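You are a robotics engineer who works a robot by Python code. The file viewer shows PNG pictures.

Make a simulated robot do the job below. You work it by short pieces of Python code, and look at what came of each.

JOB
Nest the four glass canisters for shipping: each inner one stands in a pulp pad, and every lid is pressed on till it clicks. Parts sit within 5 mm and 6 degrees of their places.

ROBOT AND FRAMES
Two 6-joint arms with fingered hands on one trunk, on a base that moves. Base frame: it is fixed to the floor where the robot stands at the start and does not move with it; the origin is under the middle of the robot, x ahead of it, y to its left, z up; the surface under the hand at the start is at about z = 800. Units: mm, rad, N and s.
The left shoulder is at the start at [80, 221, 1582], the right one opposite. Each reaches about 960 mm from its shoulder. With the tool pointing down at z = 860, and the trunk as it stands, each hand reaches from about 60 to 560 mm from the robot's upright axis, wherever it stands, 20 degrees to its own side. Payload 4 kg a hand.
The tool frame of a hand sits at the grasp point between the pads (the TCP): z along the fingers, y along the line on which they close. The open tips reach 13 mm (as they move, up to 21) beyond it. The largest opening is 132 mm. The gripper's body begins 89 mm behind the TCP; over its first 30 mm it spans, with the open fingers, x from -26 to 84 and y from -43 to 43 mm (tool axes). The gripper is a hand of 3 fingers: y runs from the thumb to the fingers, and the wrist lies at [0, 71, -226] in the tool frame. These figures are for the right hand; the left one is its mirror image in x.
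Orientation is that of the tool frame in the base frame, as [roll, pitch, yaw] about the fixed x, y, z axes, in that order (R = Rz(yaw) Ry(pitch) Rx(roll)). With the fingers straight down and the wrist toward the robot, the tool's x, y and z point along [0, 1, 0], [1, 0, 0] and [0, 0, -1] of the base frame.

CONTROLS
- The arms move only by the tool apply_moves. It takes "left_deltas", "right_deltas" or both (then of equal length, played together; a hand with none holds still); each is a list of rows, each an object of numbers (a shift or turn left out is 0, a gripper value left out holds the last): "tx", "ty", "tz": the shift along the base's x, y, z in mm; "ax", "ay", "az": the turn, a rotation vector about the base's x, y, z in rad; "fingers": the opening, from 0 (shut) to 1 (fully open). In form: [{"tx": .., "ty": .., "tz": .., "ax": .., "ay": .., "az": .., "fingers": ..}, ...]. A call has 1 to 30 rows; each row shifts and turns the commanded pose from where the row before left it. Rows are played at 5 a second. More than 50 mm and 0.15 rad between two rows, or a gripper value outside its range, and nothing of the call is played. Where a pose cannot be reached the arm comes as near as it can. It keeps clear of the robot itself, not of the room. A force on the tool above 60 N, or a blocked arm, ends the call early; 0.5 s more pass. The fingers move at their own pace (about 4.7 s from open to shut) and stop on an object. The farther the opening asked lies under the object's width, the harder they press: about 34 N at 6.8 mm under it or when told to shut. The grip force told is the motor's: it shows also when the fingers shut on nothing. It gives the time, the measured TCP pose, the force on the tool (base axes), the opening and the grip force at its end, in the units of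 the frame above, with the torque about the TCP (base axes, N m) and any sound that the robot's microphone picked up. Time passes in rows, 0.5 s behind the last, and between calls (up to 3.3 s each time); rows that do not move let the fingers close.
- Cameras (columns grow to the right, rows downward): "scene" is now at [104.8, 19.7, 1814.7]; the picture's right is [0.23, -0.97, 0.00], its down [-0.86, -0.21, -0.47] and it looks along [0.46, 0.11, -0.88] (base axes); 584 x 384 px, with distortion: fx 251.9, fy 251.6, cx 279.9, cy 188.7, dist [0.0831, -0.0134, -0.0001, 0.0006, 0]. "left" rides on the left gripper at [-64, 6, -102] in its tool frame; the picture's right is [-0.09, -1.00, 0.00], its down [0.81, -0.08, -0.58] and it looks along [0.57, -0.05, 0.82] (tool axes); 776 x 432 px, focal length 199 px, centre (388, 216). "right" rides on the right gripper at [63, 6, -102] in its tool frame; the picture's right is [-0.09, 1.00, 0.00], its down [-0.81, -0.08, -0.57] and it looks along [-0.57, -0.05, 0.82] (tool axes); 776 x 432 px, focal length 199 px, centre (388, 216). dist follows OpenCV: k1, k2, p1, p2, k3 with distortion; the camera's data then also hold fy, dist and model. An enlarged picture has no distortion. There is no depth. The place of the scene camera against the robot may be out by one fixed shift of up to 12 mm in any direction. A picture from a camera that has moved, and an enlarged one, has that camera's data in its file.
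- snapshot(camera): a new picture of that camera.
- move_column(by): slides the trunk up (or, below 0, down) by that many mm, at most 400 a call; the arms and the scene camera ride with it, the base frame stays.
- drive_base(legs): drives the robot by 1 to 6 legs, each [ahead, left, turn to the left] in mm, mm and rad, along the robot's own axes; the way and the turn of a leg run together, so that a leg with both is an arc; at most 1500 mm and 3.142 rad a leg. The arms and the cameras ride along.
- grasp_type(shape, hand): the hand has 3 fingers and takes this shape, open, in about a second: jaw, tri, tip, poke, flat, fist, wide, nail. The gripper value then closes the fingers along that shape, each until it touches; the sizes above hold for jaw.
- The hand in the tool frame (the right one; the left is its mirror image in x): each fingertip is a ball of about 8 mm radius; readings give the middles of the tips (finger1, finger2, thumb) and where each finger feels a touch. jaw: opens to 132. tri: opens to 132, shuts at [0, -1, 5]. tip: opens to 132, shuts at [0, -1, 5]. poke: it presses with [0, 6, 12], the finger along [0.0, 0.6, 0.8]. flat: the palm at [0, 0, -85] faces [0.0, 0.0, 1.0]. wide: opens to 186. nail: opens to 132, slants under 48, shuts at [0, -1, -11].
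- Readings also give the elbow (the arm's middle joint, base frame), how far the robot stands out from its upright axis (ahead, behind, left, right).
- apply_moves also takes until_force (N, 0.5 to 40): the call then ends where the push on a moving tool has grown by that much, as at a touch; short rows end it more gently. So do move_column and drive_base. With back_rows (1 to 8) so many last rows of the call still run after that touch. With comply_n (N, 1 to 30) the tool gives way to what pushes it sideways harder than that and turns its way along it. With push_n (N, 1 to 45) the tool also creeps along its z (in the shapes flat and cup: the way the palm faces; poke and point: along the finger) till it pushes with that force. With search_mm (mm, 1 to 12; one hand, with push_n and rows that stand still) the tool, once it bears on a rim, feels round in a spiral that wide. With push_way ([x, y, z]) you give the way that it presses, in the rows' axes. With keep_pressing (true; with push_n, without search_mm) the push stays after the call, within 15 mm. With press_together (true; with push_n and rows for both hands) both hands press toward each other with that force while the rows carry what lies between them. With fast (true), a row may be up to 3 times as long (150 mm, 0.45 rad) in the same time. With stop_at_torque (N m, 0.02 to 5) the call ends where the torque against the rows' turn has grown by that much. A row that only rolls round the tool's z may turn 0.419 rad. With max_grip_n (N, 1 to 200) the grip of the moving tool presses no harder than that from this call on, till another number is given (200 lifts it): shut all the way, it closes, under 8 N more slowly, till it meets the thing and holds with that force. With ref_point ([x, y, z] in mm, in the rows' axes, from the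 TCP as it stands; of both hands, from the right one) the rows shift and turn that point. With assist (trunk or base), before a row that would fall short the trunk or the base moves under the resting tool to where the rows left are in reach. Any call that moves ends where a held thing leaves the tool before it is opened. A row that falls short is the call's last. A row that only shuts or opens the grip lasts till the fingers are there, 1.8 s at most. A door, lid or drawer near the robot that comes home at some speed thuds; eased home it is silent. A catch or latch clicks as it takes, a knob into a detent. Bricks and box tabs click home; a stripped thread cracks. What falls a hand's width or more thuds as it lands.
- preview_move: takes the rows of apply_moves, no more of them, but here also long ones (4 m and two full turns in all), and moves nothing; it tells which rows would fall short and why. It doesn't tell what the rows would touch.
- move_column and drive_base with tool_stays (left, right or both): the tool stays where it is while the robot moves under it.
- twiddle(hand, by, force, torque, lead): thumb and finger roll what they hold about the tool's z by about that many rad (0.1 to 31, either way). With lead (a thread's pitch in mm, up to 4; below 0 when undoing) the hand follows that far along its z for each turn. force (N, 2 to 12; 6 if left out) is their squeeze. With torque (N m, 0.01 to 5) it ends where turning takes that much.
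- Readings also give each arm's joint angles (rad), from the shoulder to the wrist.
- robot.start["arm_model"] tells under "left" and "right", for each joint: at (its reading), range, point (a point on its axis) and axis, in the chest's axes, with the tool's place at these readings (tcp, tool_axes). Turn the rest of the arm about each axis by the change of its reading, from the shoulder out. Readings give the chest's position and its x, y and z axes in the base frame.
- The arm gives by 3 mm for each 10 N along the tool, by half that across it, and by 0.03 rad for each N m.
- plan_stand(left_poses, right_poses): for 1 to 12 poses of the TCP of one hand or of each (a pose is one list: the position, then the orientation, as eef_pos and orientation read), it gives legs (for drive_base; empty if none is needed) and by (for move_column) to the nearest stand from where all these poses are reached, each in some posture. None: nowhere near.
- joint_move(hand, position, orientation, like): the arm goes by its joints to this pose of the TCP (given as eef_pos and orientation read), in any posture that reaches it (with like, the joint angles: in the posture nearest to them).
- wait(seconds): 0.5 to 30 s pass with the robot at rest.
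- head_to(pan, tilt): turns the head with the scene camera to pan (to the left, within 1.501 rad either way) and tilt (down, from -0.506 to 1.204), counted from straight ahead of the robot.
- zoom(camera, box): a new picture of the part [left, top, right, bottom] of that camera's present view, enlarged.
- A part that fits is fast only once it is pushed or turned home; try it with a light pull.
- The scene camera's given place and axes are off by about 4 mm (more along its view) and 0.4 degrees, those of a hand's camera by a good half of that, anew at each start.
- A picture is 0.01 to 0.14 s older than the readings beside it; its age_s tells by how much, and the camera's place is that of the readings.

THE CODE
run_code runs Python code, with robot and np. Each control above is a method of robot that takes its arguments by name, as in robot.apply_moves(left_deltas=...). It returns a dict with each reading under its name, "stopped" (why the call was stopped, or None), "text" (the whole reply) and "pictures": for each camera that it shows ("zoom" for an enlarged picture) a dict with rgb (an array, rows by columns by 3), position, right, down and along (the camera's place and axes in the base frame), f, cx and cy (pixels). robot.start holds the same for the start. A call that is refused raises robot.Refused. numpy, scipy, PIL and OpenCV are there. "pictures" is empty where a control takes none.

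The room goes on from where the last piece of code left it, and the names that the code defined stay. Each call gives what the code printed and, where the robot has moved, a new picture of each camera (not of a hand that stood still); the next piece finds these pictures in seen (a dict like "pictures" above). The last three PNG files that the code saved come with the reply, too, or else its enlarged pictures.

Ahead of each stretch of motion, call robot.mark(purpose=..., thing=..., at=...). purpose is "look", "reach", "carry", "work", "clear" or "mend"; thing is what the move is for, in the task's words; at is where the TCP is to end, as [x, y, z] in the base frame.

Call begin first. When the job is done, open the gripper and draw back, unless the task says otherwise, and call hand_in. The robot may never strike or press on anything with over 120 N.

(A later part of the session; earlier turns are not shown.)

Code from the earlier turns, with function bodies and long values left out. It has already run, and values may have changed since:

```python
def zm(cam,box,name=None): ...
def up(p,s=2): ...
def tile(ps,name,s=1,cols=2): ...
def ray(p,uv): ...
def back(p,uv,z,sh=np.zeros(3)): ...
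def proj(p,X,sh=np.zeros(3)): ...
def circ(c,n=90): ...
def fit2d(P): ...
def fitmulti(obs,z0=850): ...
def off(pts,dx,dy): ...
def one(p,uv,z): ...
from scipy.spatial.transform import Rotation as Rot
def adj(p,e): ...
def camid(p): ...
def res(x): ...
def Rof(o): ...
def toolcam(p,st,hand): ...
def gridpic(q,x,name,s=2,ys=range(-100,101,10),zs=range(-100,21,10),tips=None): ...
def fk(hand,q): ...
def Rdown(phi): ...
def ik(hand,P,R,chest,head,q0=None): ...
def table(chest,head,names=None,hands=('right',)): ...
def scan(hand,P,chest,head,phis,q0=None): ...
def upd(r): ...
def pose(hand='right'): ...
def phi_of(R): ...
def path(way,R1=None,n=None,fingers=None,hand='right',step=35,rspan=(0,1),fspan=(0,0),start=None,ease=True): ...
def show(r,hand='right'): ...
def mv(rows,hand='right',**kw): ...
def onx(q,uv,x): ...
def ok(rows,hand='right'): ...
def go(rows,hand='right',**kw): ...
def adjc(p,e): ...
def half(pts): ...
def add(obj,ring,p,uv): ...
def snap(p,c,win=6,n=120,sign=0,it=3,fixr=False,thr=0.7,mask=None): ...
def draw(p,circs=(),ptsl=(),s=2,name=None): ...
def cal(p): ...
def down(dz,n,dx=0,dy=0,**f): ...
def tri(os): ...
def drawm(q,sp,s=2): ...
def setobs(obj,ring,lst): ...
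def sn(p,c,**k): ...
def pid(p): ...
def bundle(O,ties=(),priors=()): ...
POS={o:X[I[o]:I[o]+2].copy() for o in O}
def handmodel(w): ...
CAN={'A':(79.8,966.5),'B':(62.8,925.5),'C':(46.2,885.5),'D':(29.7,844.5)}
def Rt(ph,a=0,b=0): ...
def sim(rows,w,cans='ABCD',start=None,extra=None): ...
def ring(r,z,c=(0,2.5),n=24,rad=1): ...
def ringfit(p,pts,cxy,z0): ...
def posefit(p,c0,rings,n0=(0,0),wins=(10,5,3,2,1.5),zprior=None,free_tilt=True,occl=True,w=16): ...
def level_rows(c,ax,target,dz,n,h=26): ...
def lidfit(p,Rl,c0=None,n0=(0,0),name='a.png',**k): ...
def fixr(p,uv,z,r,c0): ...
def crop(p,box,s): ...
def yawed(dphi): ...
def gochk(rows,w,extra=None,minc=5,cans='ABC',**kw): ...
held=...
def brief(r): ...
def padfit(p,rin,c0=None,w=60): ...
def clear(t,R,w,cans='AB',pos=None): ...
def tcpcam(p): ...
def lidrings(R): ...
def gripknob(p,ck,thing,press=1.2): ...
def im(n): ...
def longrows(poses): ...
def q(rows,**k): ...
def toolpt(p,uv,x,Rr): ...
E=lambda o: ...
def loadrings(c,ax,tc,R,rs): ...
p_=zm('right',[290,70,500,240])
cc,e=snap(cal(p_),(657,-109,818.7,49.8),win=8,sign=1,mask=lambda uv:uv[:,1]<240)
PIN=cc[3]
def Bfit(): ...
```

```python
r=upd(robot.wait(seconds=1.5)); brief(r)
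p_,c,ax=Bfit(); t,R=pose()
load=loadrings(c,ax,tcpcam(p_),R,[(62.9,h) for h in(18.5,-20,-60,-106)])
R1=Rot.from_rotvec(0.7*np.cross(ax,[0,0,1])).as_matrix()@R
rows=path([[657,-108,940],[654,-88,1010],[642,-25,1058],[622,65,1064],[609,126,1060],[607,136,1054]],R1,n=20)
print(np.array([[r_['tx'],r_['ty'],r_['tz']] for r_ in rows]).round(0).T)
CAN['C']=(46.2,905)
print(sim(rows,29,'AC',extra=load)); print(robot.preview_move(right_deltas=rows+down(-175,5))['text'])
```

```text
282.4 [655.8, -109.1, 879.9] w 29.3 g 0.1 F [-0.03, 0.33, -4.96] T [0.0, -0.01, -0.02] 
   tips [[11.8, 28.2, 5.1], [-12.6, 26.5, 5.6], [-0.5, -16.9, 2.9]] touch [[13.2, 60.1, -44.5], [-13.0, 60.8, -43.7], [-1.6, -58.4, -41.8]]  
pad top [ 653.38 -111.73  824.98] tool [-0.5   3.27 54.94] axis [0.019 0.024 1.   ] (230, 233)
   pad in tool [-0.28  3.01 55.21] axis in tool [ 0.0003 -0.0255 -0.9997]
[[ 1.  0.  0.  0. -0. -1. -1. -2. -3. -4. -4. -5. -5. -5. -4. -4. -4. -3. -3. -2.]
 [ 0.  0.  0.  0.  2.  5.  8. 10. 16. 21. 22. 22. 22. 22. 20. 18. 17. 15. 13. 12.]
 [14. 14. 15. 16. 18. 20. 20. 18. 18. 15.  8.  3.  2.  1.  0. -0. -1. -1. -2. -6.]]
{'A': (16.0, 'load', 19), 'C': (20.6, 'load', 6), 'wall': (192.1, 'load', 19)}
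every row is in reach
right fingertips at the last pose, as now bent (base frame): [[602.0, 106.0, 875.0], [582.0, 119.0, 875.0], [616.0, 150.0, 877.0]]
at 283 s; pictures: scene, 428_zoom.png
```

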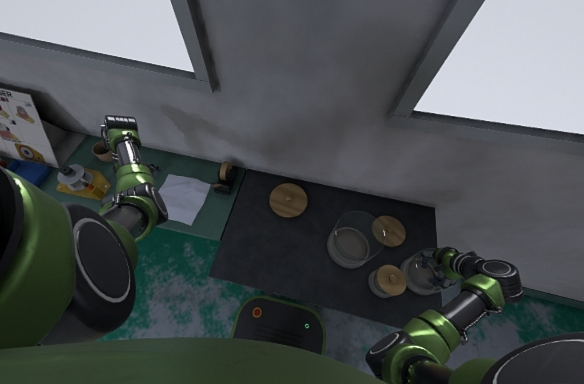

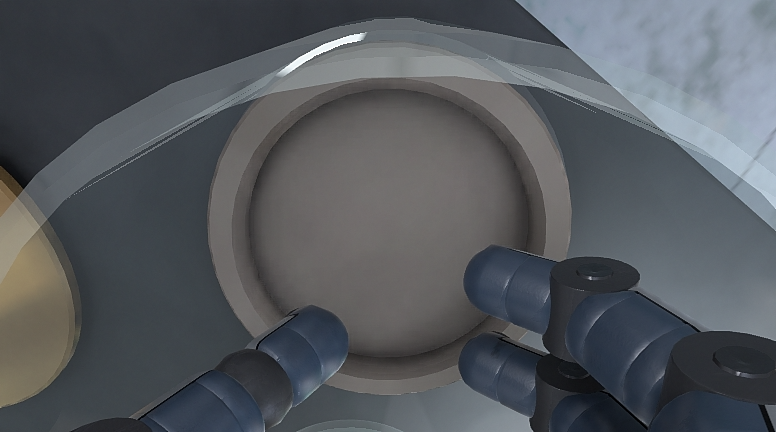

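```python
r=go(rows); brief(r)
p_,c,ax=Bfit()
pA=zm('right',[240,40,550,240]); draw(cal(pA),[(607,137,965.5,79.8),(607.7,135.3,818.7,66.6)],[],name='a.png')
ps=zm('scene',[318,195,418,272],'b.png')
```

```text
stopped: None
  eef_pos [606.8, 135.1, 1053.0]
  orientation [-3.125, -0.001, -0.558]
  contact_force [-0.3, 0.2, -5.1]
  torque [0.02, -0.01, -0.02]
  width 29.2
  grasp_force 0.1
  fingertips [[12.2, 26.9, 5.2], [-12.6, 26.5, 5.6], [0.4, -18.9, 3.6]]
  joint angles [0.051, -0.194, 0.0, 2.236, 0.442, -1.468, 2.522]
  * right_touch [[13.0, 59.2, -44.2], [-12.8, 59.7, -44.2], [-1.6, -58.5, -40.9]]
  * right joints allow a turn about the tool's z of [0.349, -0.873]
289.6 [606.8, 135.1, 1053.0] w 29.2 g 0.1 F [-0.3, 0.2, -5.1] T [0.02, -0.01, -0.02] 
   tips [[12.2, 26.9, 5.2], [-12.6, 26.5, 5.6], [0.4, -18.9, 3.6]] touch [[13.0, 59.2, -44.2], [-12.8, 59.7, -44.2], [-1.6, -58.5, -40.9]]  
pad top [604.85 134.15 998.16] tool [-1.21  2.75 54.8 ] axis [0.009 0.004 1.   ] (214, 232)
   pad in tool [-0.82  2.89 55.04] axis in tool [ 0.0065 -0.025  -0.9997]
at 291 s; pictures: scene, right, a.png, b.png
```

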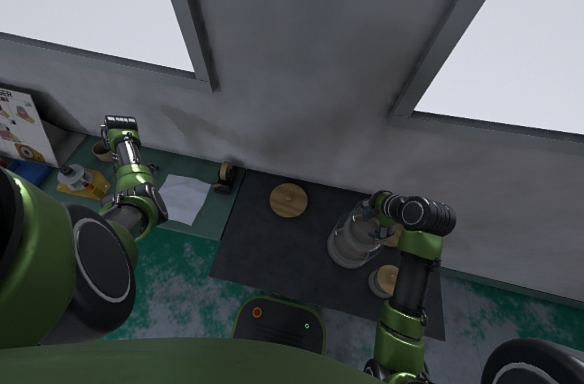

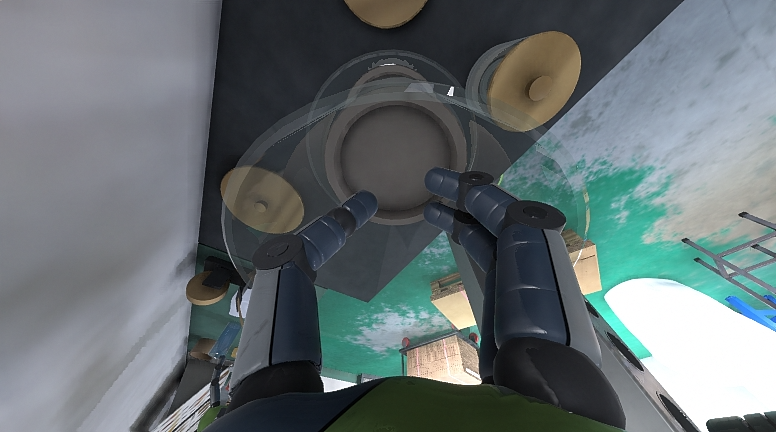

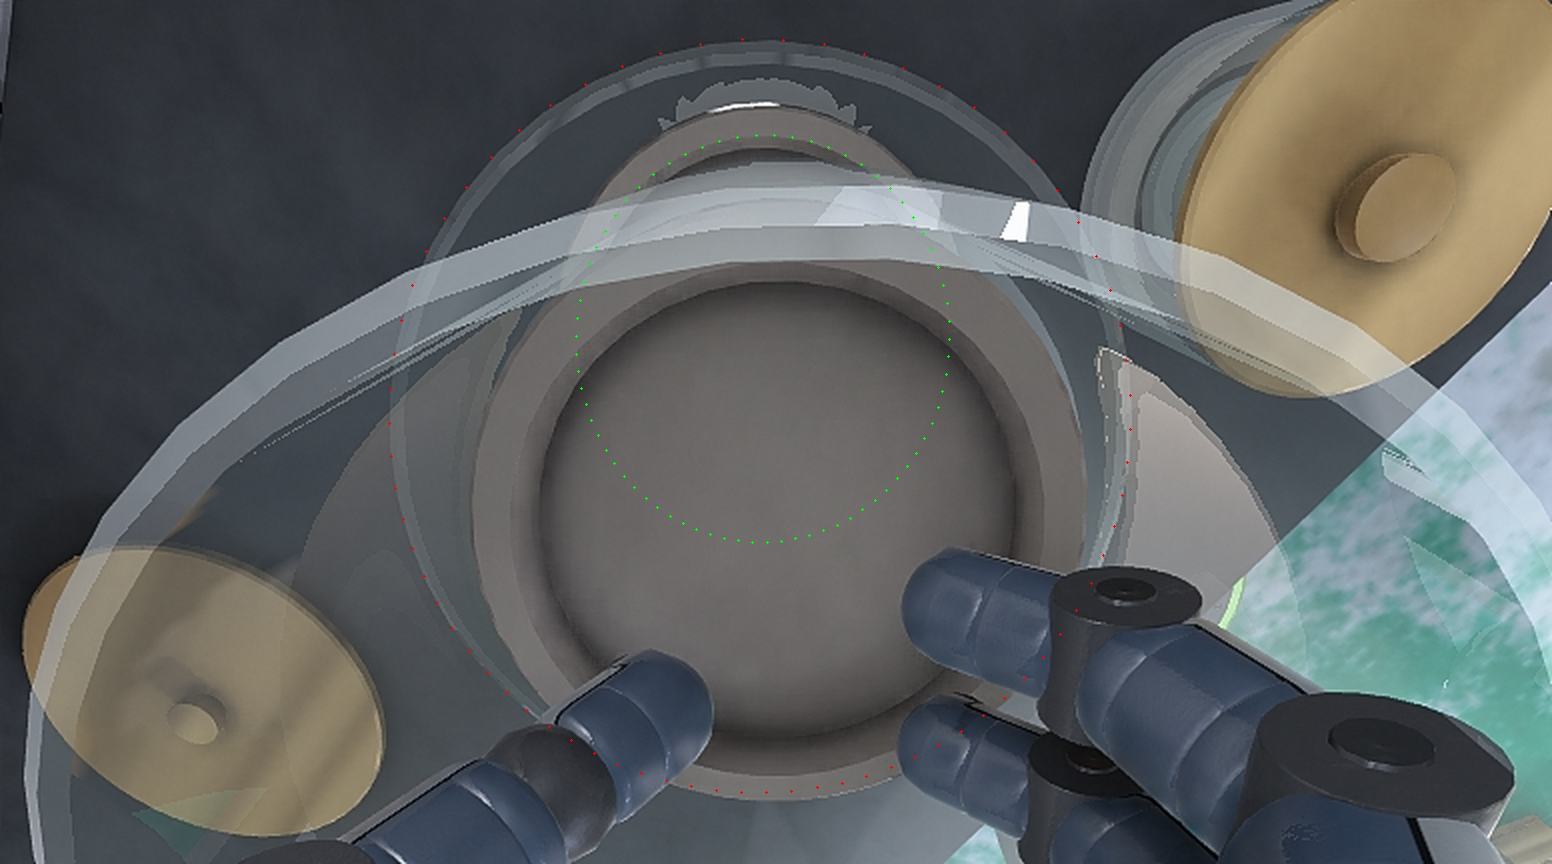

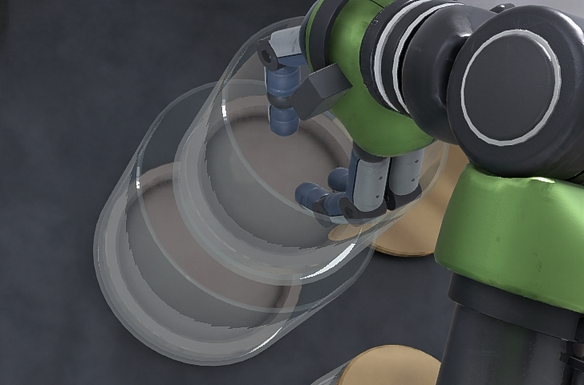

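```python
t,R=pose()
R1=Rot.from_rotvec(np.cross(ax,[0,0,1])).as_matrix()@R
rows=path([t+[1.8,2.0,-25],t+[1.8,2.0,-80],t+[1.8,2.0,-150]],R1,n=12,rspan=(0,0.4))
r=go(rows); brief(r)
p_,c,ax=Bfit()
pA=zm('right',[270,45,510,225]); draw(cal(pA),[(607.7,135.3,818.7,75.5),(607.7,135.3,818.7,66.6),(c[0],c[1],c[2]-17.4,62.9)],[],name='a.png')
ps=zm('scene',[320,208,400,272]); draw(cal(ps),[],[],name='b.png')
pA2=zm('right',[60,0,720,370]); draw(cal(pA2),[(607,137,965.5,79.8),(c[0],c[1],c[2]+107,62.9)],[],name='c.png');
```

```text
stopped: None
  eef_pos [609.0, 137.2, 905.0]
  orientation [-3.115, -0.003, -0.559]
  contact_force [0.4, 0.0, -4.2]
  torque [0.0, 0.0, 0.0]
  width 29.7
  grasp_force 0.1
  fingertips [[11.8, 27.7, 4.1], [-12.6, 26.5, 5.6], [0.3, -17.1, 3.3]]
  joint angles [0.049, -0.253, 0.0, 1.843, 0.517, -1.052, 2.3]
  * right_touch [[12.9, 59.4, -44.2], [-13.0, 59.8, -43.7], [-1.1, -57.8, -42.5]]
  * right joints allow a turn about the tool's z of [0.349, -1.571]
295.8 [609.0, 137.2, 905.0] w 29.7 g 0.1 F [0.4, 0.0, -4.2] T [0.0, 0.0, 0.0] 
   tips [[11.8, 27.7, 4.1], [-12.6, 26.5, 5.6], [0.3, -17.1, 3.3]] touch [[12.9, 59.4, -44.2], [-13.0, 59.8, -43.7], [-1.1, -57.8, -42.5]]  
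pad top [606.64 137.94 849.03] tool [-2.56  2.12 55.93] axis [-0.002 -0.004  1.   ] (220, 230)
   pad in tool [-0.39  2.55 55.21] axis in tool [ 0.0036 -0.0223 -0.9997]
at 297 s; pictures: scene, right, a.png, b.png, c.png
```

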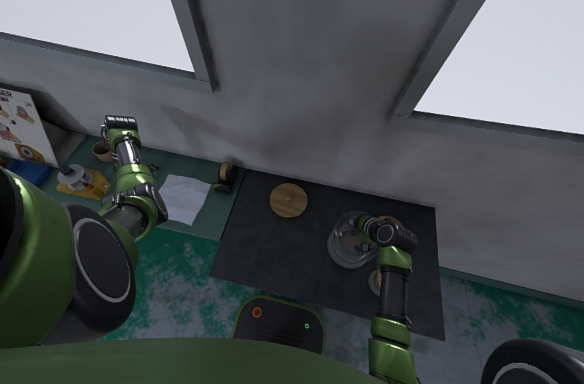

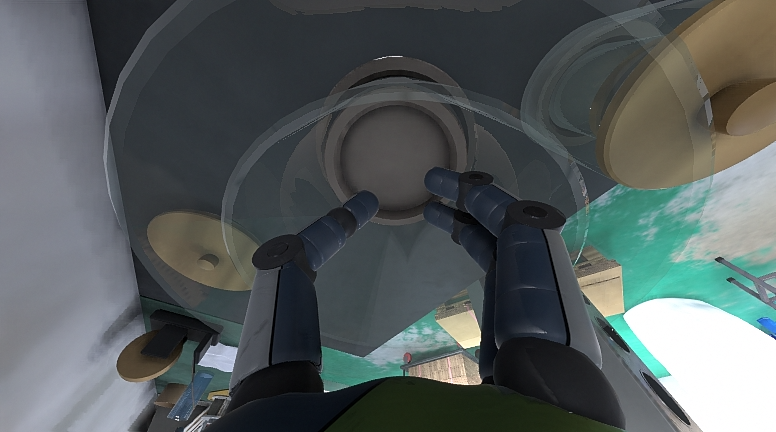

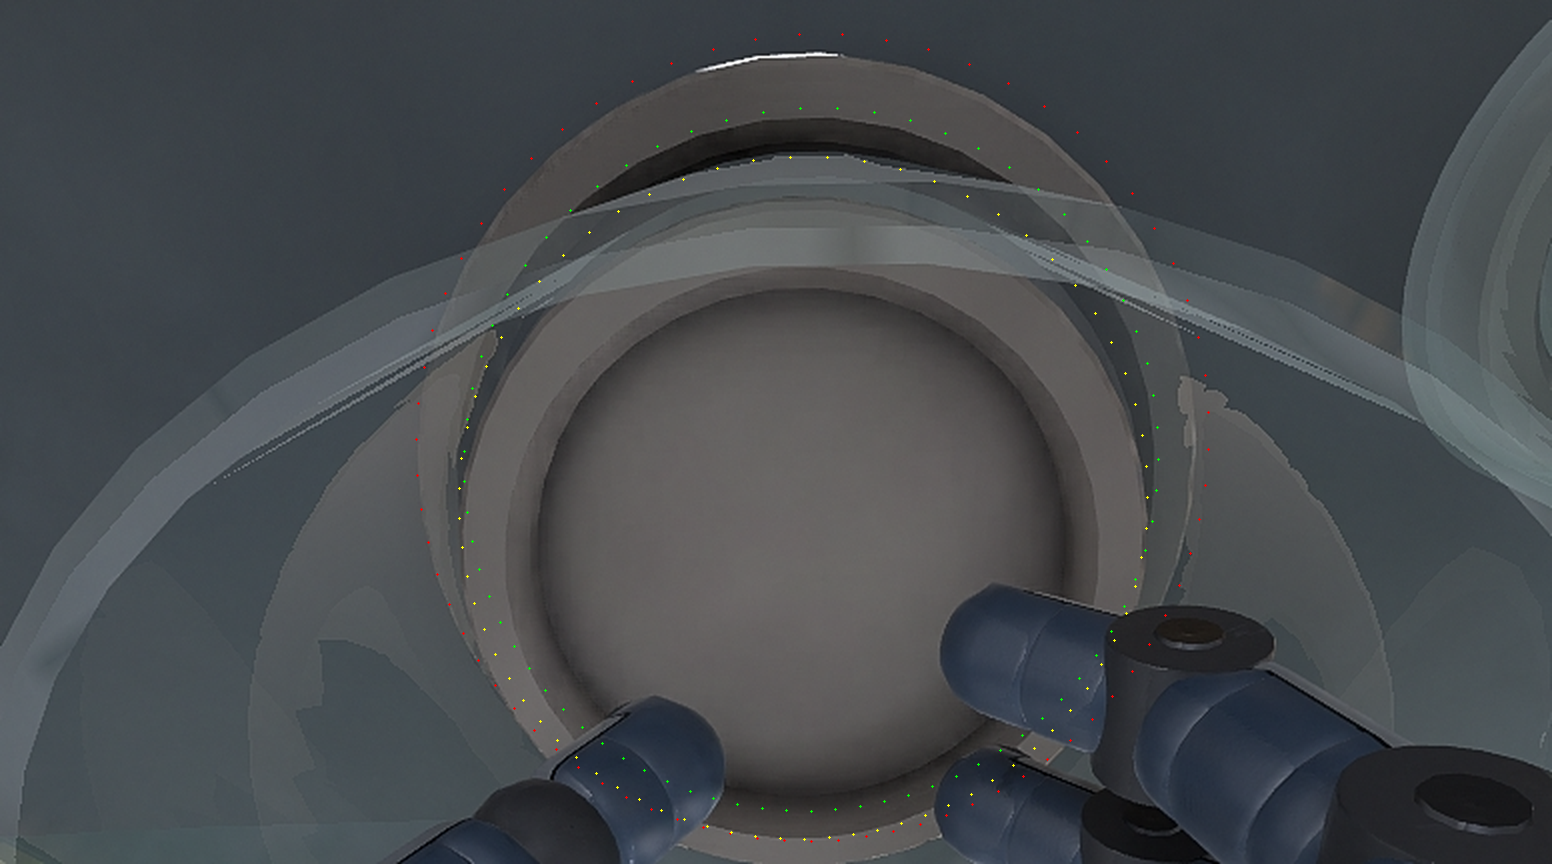

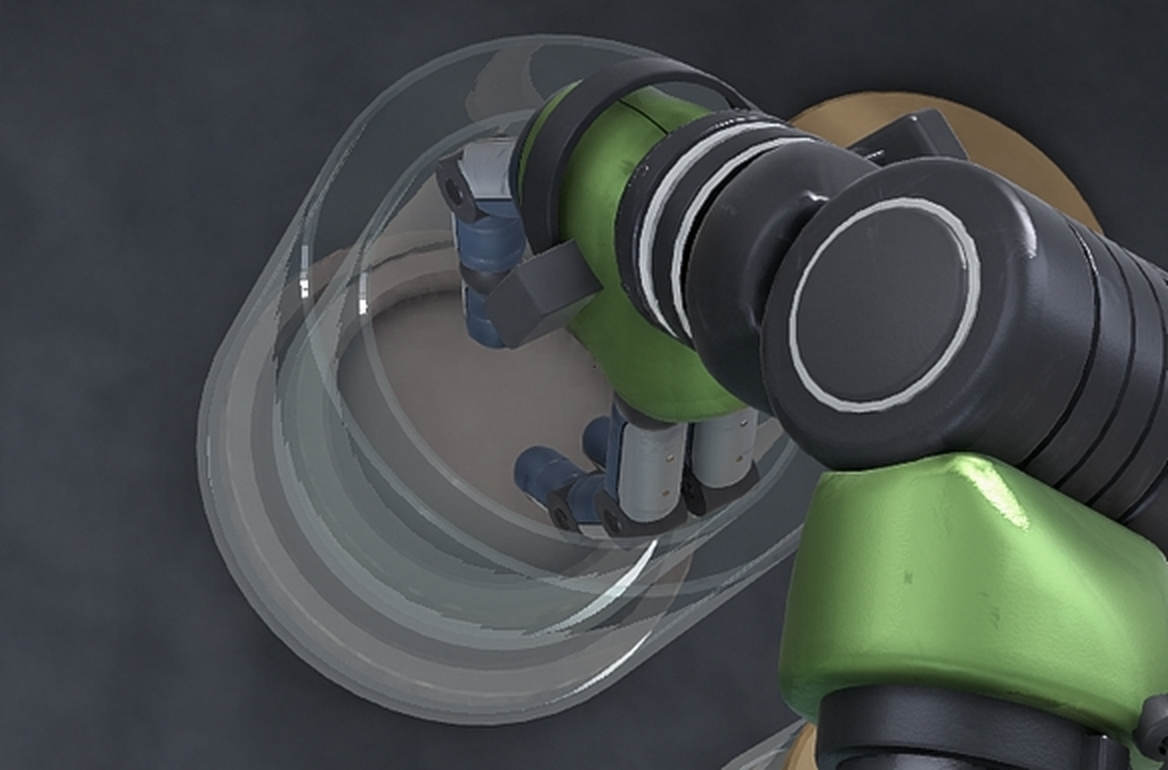

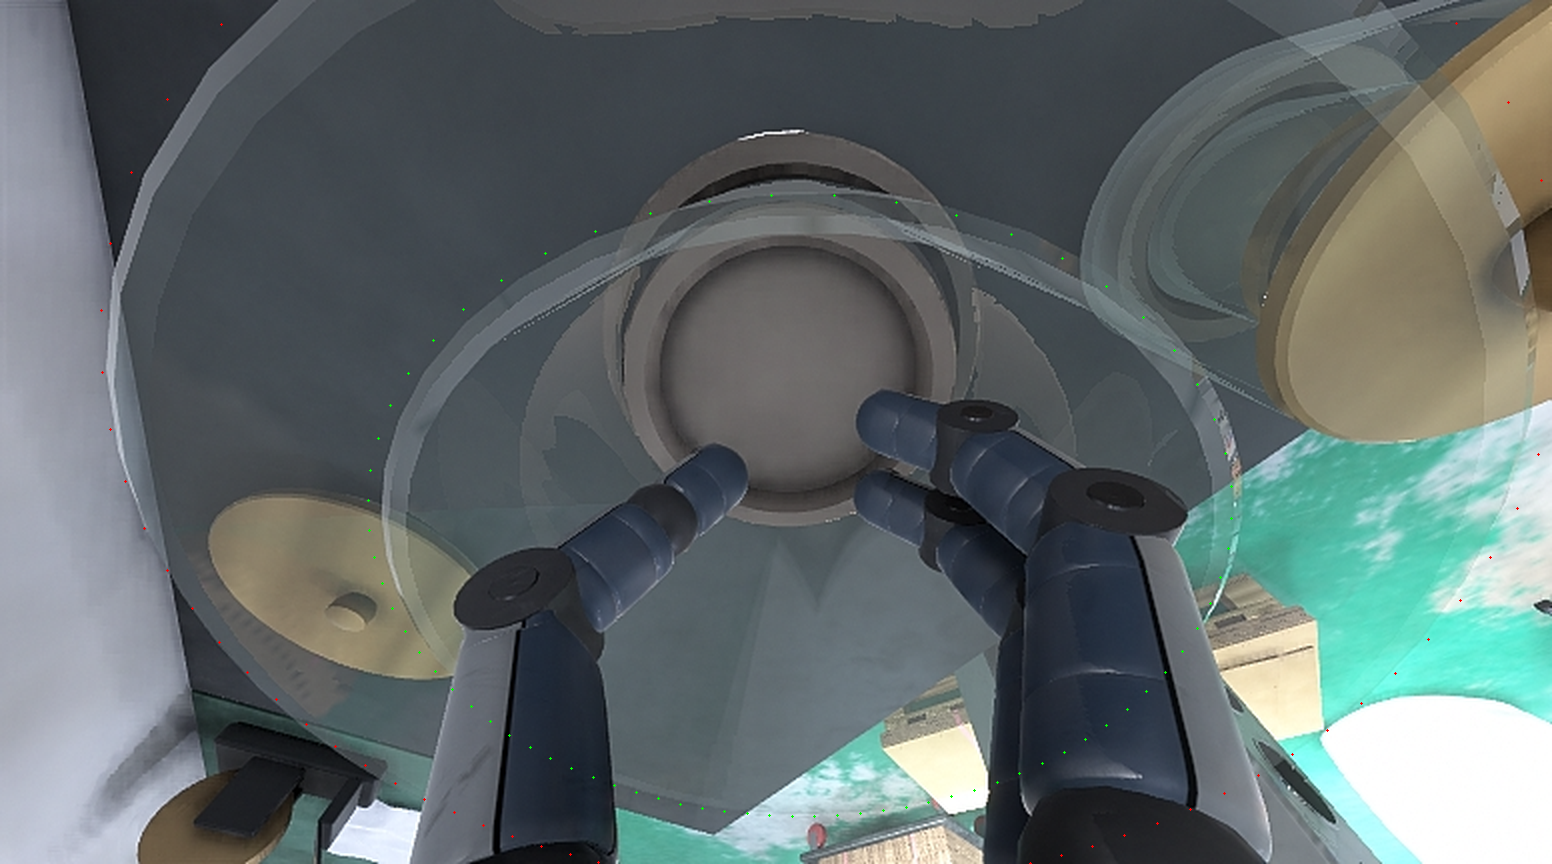

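```python
r=go(down(-15,4)+down(-11,8),until_force=6.5); brief(r)
p_,c,ax=Bfit()
```

```text
stopped: stopped in row 12 (right hand): the force on the tool changed by as much as was asked; the commanded pose now lies on the row's line, as far along as the tool got
  eef_pos [609.2, 138.0, 883.3]
  orientation [-3.117, -0.002, -0.557]
  contact_force [-0.1, -0.1, 1.0]
  torque [0.08, 0.04, 0.04]
  width 29.0
  grasp_force 0.1
  fingertips [[11.8, 27.7, 4.1], [-12.6, 26.5, 5.6], [-0.5, -18.3, 4.1]]
  joint angles [0.051, -0.239, 0.0, 1.772, 0.532, -1.007, 2.269]
  * right_touch [[13.0, 60.3, -44.8], [-13.5, 58.9, -43.8], [-0.6, -57.5, -42.1]]
  * right joints allow a turn about the tool's z of [0.349, -1.571]
  * stopped in row 12 (right hand) the force on the tool changed by as much as was asked; the commanded pose now lies on the row's line, as far along as the tool got
302.6 [609.2, 138.0, 883.3] w 29.0 g 0.1 F [-0.1, -0.1, 1.0] T [0.08, 0.04, 0.04] 
   tips [[11.8, 27.7, 4.1], [-12.6, 26.5, 5.6], [-0.5, -18.3, 4.1]] touch [[13.0, 60.3, -44.8], [-13.5, 58.9, -43.8], [-0.6, -57.5, -42.1]]  stopped in row 12 (right hand): the force on the tool changed by as much as was asked; the commanded pose now lies on the row's line, as far along as the tool got
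pad top [606.81 137.48 828.3 ] tool [-1.87  3.06 54.94] axis [ 0.001 -0.001  1.   ] (226, 231)
   pad in tool [-0.46  2.91 55.18] axis in tool [ 0.0034 -0.024  -0.9997]
at 303 s; pictures: scene, right, 446_zoom.png
```

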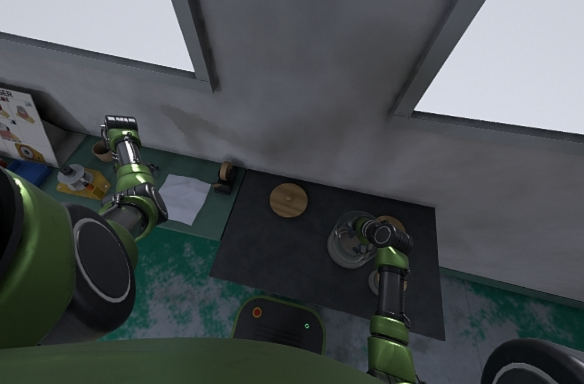

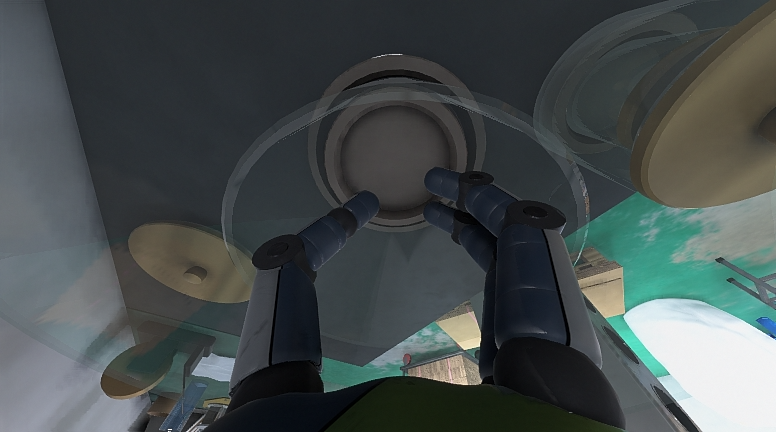

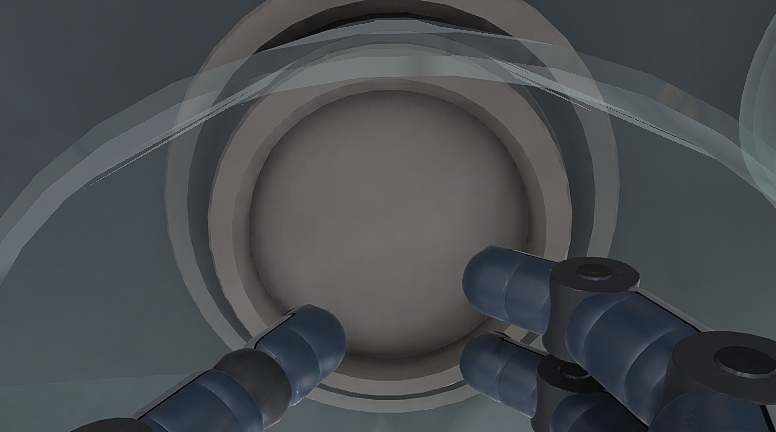

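```python
print(Rot.from_matrix(Rt(-122,-4,0)).as_euler('xyz'))
robot.mark(purpose='clear',thing='second-largest canister',at=[608,137,1000])
r=q([dict(fingers=0.02),dict()])
if r['right_width']<8:
    t,R=pose()
    r=go(path([t+[-0.8,-0.8,30],t+[-0.8,-0.8,117]],R,n=6))
    pA=zm('right',[220,20,570,260])
    cA,eA=snap(cal(pA),(607,137.5,965.5,79.8),win=6,sign=-1); cB,eB=snap(cal(pA),(607,137.5,935,62.9),win=5,sign=-1); cP,eP=snap(cal(pA),(607,137.5,828.3,50.1),win=4,sign=1)
    print(cA.round(2),len(eA),cB.round(2),len(eB),cP.round(2),len(eP),tcpcam(pA))
    draw(cal(pA),[],[eA,eB,eP],name='a.png')
```

```text
[ 3.0718  0.     -0.5585]
304.8 [608.2, 136.7, 882.6] w 2.9 g 0.1 F [0.15, 0.16, 0.34] T [-0.02, 0.01, 0.02] 
   tips [[12.3, 9.6, 4.9], [-11.8, 10.5, 5.1], [0.0, -9.5, 4.1]] touch None  
stopped: None
  eef_pos [607.3, 136.4, 999.1]
  orientation [-3.117, -0.005, -0.558]
  contact_force [0.3, 0.7, 0.3]
  torque [0.01, 0.05, -0.02]
  width 2.5
  grasp_force 0.0
  fingertips [[11.6, 8.7, 5.1], [-11.8, 10.5, 5.1], [0.0, -9.5, 4.1]]
  joint angles [0.049, -0.241, 0.0, 2.114, 0.457, -1.306, 2.443]
  * right joints allow a turn about the tool's z of [0.349, -1.047]
[607.47 137.13 965.5   79.27] 90 [607.69 135.12 935.    62.15] 80 [607.76 136.61 828.3   49.74] 117 [606.8243 136.9031 998.9495]
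at 307 s; pictures: scene, right, a.png
```

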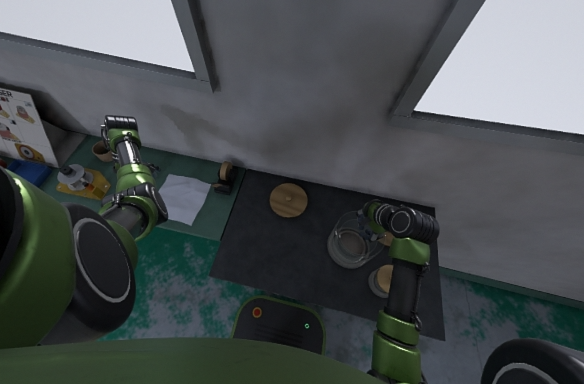

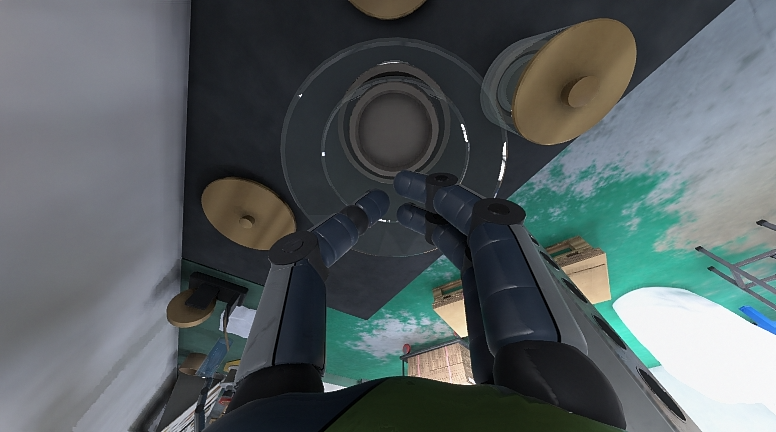

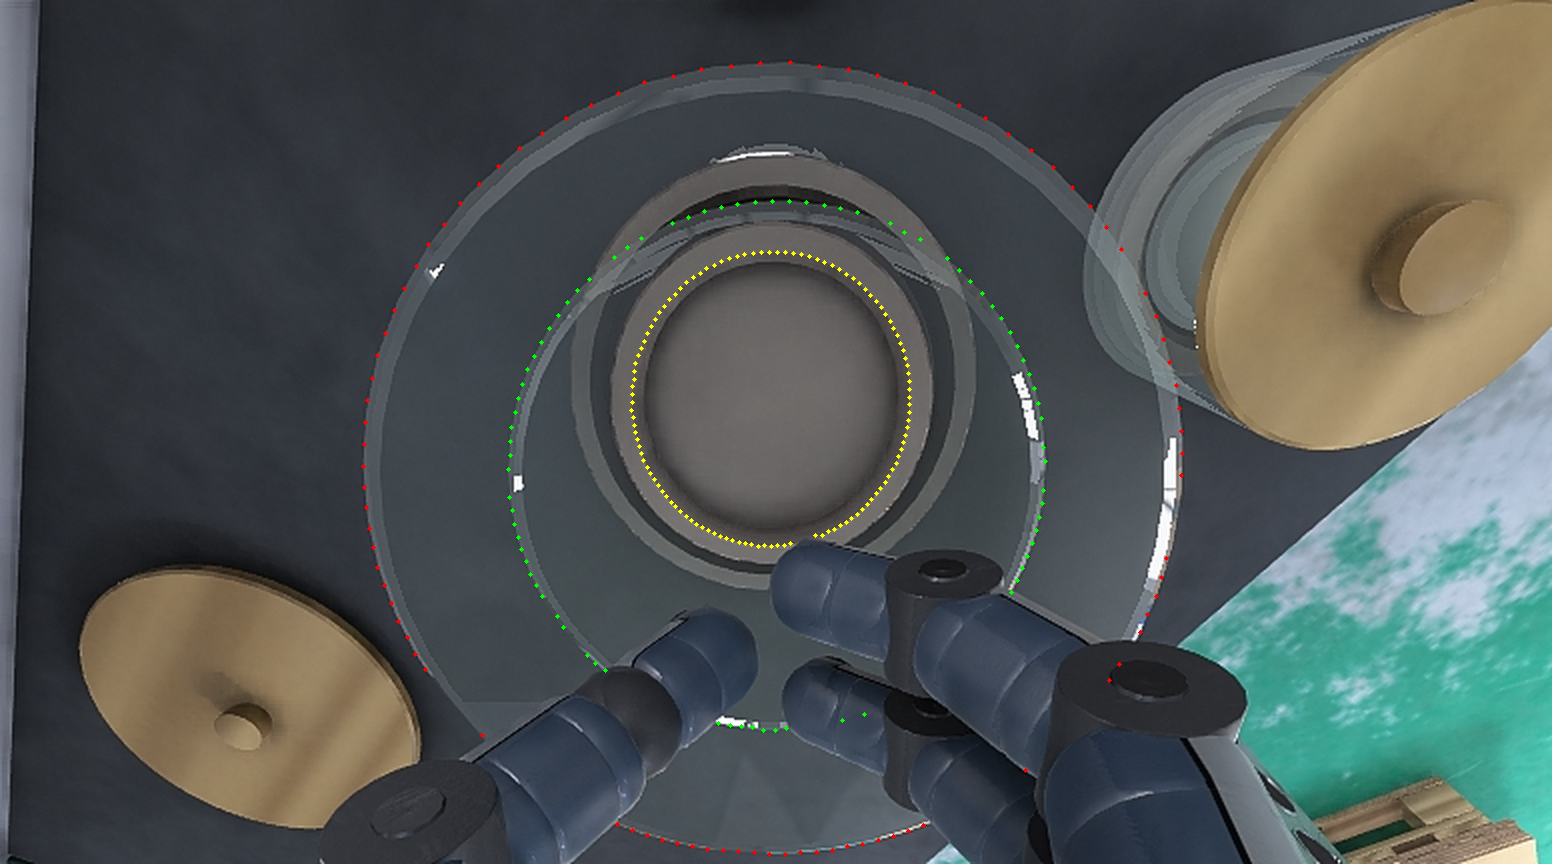

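```python
POS['B']=np.array([607.5,135.2]); CAN['B']=(62.9,935)
robot.mark(purpose='reach',thing='third canister (by its lid knob)',at=[555.5,-18.5,906])
rows=path([[592,85,1002],[568,15,995],[557,-15,965],[555.5,-18.5,926]],Rt(-122,-4,0),n=9,fingers=0.19)
r=gochk(rows,25,cans='A')
if r:
    pG=zm('right',[240,70,550,275]); c,ax=lidfit(pG,46.2,c0=np.array([554,-20.5,904.]),w=25)
    print(tcpcam(pG))
```

```text
{'A': (20.0, 't2', 4), 'wall': (205.2, 'cam', 0)}
stopped: None
  eef_pos [555.2, -18.6, 925.6]
  orientation [3.074, -0.002, -0.558]
  contact_force [1.0, 0.5, -0.3]
  torque [0.0, 0.0, 0.0]
  width 24.0
  grasp_force 0.1
  fingertips [[12.3, 20.6, 5.0], [-11.8, 19.9, 5.0], [-0.1, -21.2, 4.4]]
  joint angles [0.574, -0.386, 0.0, 2.025, 0.599, -1.426, 1.888]
  * right joints allow a turn about the tool's z of [0.175, -0.873]
knob top [554.9  -17.5  904.09] tool [-0.88 -2.22 21.4 ] axis [0.0022 0.0033 1.    ] tilt deg 0.23 plug bottom [554.84 -17.59 878.09] (181, 190)
[555.6681 -18.0393 925.1351]
at 309 s; pictures: scene, right, a.png
```

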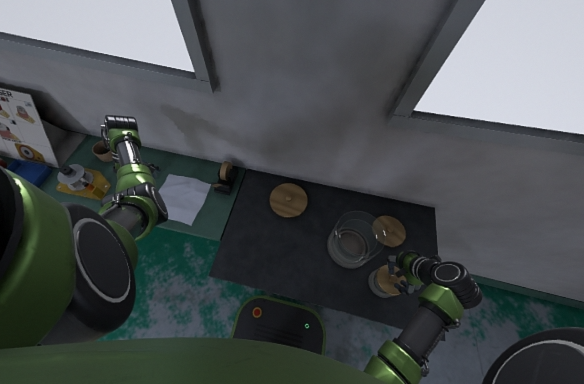

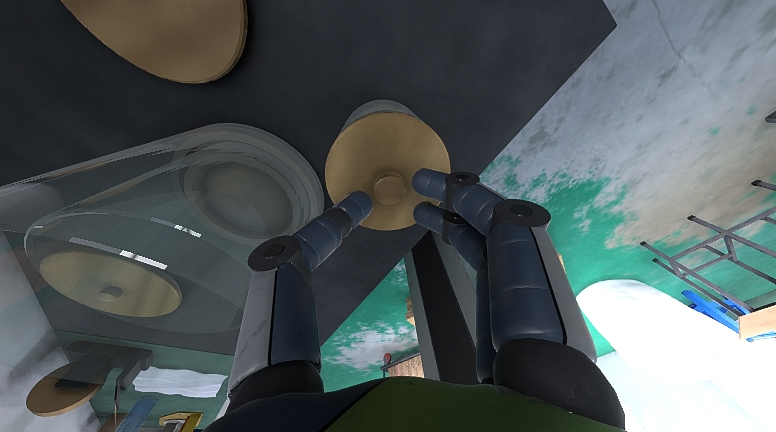

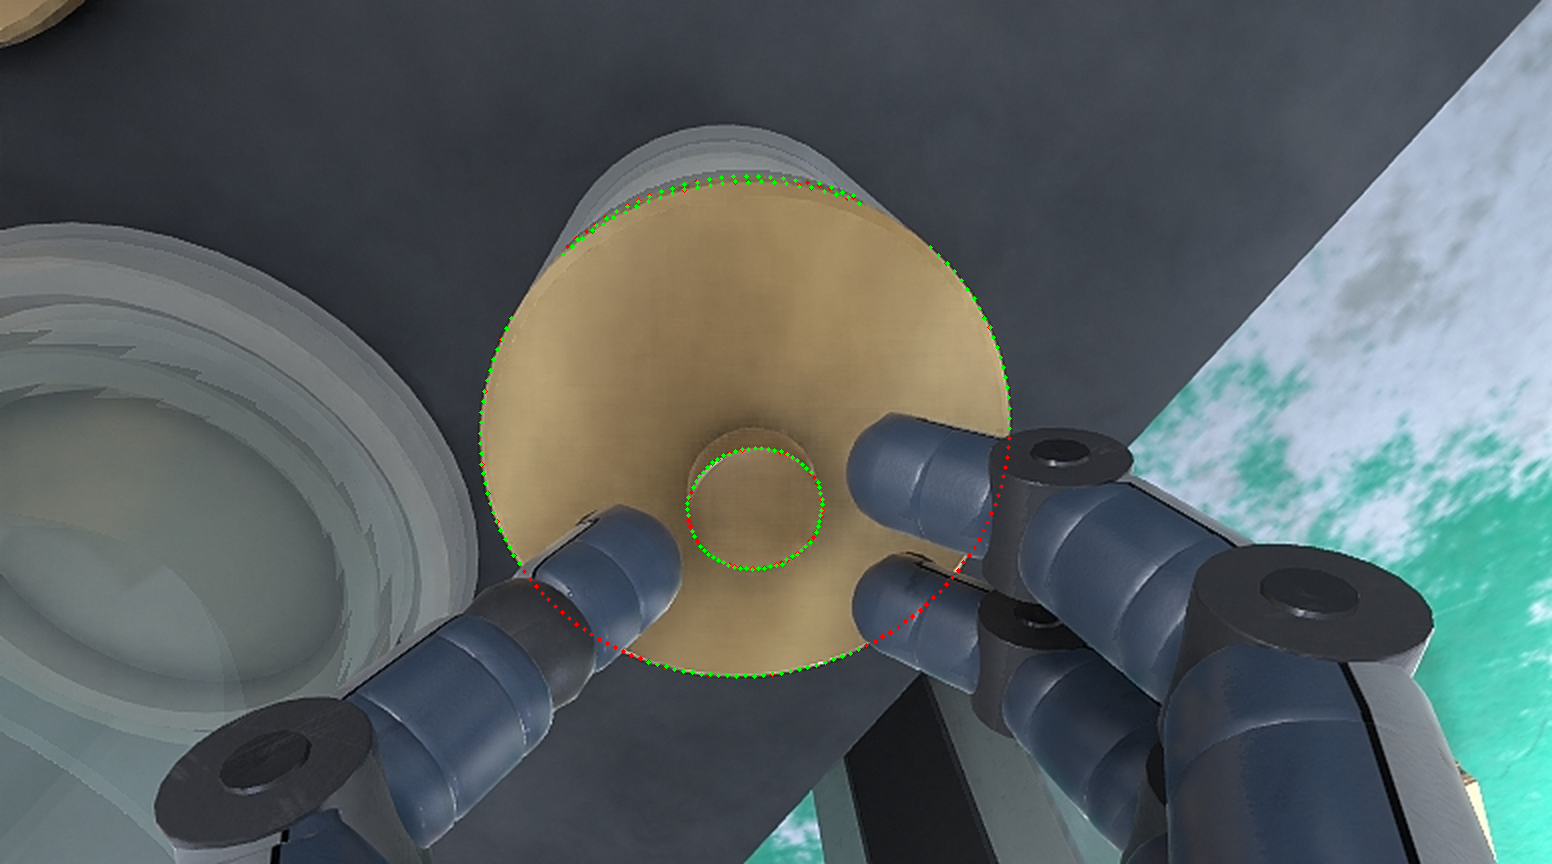

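```python
def grip2(p,c,thing,press=1.0):
    t,R=pose(); d=c-R@[0.2,2.2,1]-tcpcam(p); print('shift',d.round(1))
    robot.mark(purpose='reach',thing=thing,at=[float(x) for x in t+d])
    r=go(down(-9,2,float(d[0]),float(d[1]))+down(float(d[2])+9+5,2)+down(-9,7),until_force=4)
    if abs(pose()[0][2]-c[2]-1.5)<3.5:
        r=upd(robot.apply_moves(right_deltas=[dict(tz=-press),dict(fingers=0.0),dict(),dict()],max_grip_n=200)); brief(r)
    return r
r=grip2(pG,c,'third canister (by its lid knob)')
if held(r) and not r.get('heard'):
    robot.mark(purpose='carry',thing='third canister (with the smallest inside)',at=[608.5,138,925])
    r=q(down(7,7)+[dict(),dict()])
pG=zm('right',[240,70,550,275]); c,ax=lidfit(pG,46.2,c0=tcpcam(pG)+pose()[1]@[0,2,1],w=15)
```

```text
shift [  0.3   2.6 -20.2]
stopped: stopped in row 9 (right hand): the force on the tool changed by as much as was asked; the commanded pose now lies on the row's line, as far along as the tool got
  eef_pos [555.9, -16.0, 908.6]
  orientation [3.076, -0.002, -0.558]
  contact_force [0.4, -0.1, 0.5]
  torque [0.05, -0.01, 0.0]
  width 25.6
  grasp_force 0.1
  fingertips [[12.3, 20.6, 5.0], [-11.8, 19.9, 5.0], [-0.1, -21.2, 4.4]]
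  joint angles [0.564, -0.382, 0.0, 1.974, 0.602, -1.381, 1.871]
  * right_touch [None, None, [-0.8, -22.9, 13.9]]
  * right joints allow a turn about the tool's z of [0.175, -0.873]
  * stopped in row 9 (right hand) the force on the tool changed by as much as was asked; the commanded pose now lies on the row's line, as far along as the tool got
313.0 [557.3, -15.4, 908.1] w 14.6 g 34.0 F [0.22, 0.45, 0.05] T [-0.04, 0.02, -0.01] 
   tips [[12.4, 15.1, 4.4], [-12.9, 12.4, 5.1], [0.4, -12.7, 3.6]] touch [[8.1, 13.1, 4.2], [-8.1, 9.8, 4.5], [-0.6, -8.3, 3.2]]  
315.0 [555.6, -15.4, 914.0] w 14.6 g 33.9 F [0.06, 0.31, -4.27] T [-0.02, -0.02, 0.03] 
   tips [[12.4, 15.1, 4.4], [-12.9, 12.4, 5.1], [0.0, -13.4, 1.9]] touch [[8.2, 12.1, 4.0], [-8.6, 9.3, 5.2], [0.4, -8.2, 2.6]]  
knob top [554.01 -19.8  910.59] tool [0.96 4.34 3.71] axis [-0.0104 -0.0184  0.9998] tilt deg 1.21 plug bottom [554.28 -19.33 884.6 ] (149, 156)
at 315 s; pictures: scene, right, a.png
```

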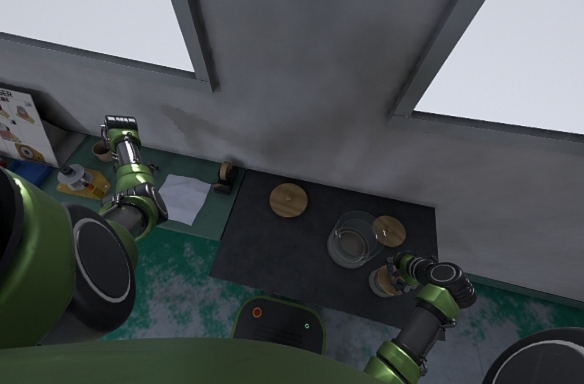

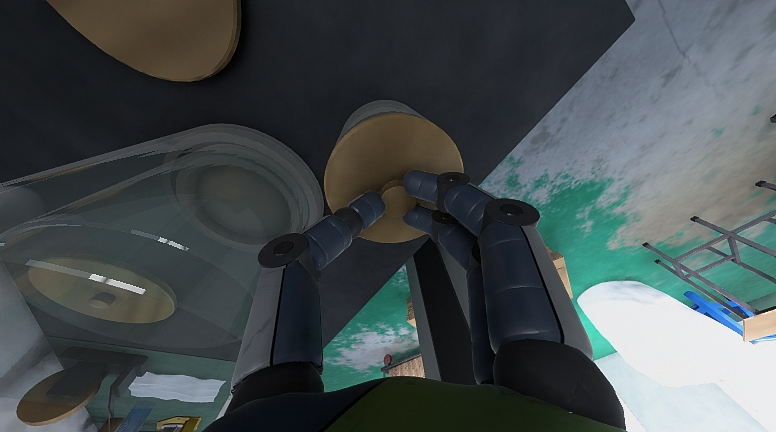

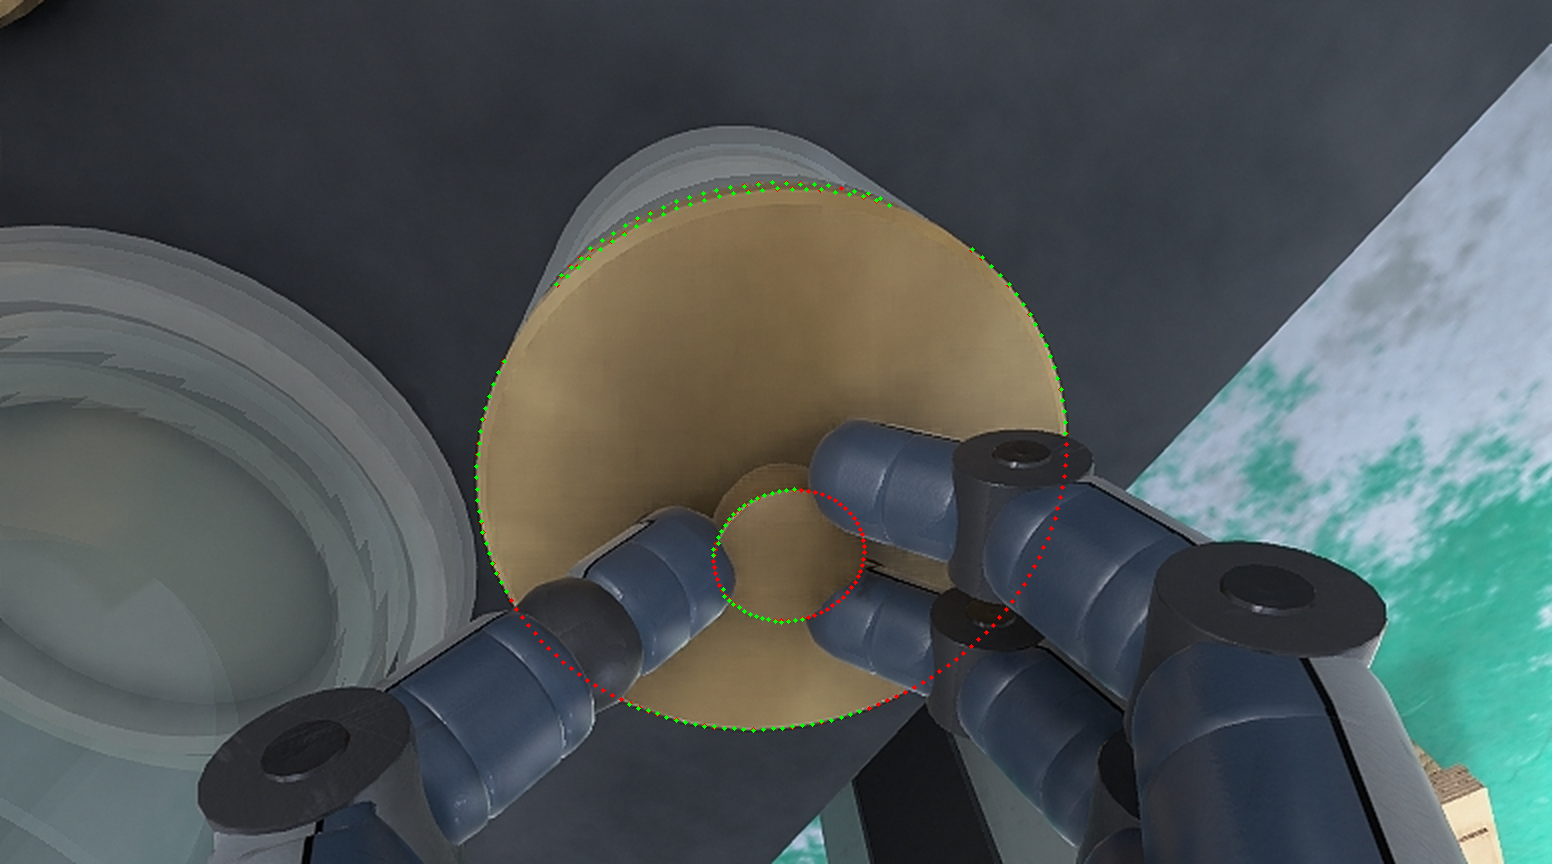

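```python
t,R=pose(); print('knob in tool',R.T@(c-tcpcam(pG)), R.T@ax)
load=loadrings(c,ax,tcpcam(pG),R,[(46.2,h) for h in(15,45,75,103)])
R1=Rot.from_rotvec(np.cross(ax,[0,0,1])).as_matrix()@R
rows=path([[557,-16,975],[562,-10,1045],[572,18,1086],[592,85,1096],[606,131,1093],[609,139,1086]],R1,n=24)
print(np.array([[r_['tx'],r_['ty'],r_['tz']] for r_ in rows]).round(0).T)
print(sim(rows,15,'A',extra=load)); print(robot.preview_move(right_deltas=rows+down(-165,5))['text'])
pG=zm('right',[240,70,550,275]); c,ax=lidfit(pG,46.2,c0=c,w=15,name=None); print('knob in tool',R.T@(c-tcpcam(pG)), R.T@ax)
z_=zm('right',[345,160,445,235],'a.png'); z_=zm('scene',[370,255,420,300],'b.png')
```

```text
knob in tool [0.2176 3.3546 3.3805] [ 0.0028  0.0886 -0.9961]
[[ 0.  0.  0.  0.  0.  0.  1.  1.  1.  1.  2.  3.  4.  4.  4.  4.  4.  4.  4.  3.  3.  3.  3.  3.]
 [-0. -0. -0. -0. -0.  0.  0.  1.  1.  2.  3.  8. 11. 12. 14. 15. 15. 14. 12. 12. 11.  9.  8.  7.]
 [ 9. 10. 10. 11. 12. 13. 14. 15. 15. 15. 15. 16. 13.  6.  3.  3.  2.  1. -0. -0. -1. -1. -1. -7.]]
{'A': (8.1, 'load', 13), 'wall': (189.4, 'cam', 23)}
every row is in reach
right fingertips at the last pose, as now bent (base frame): [[611.0, 120.0, 919.0], [592.0, 134.0, 917.0], [616.0, 150.0, 918.0]]
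knob top [554.   -19.82 910.59] tool [0.96 4.36 3.71] axis [-0.011  -0.0189  0.9998] tilt deg 1.25 plug bottom [554.28 -19.33 884.6 ] (150, 157)
knob in tool [0.2163 3.3717 3.3793] [ 0.0027  0.0893 -0.996 ]
at 315 s; pictures: scene, a.png, b.png
```

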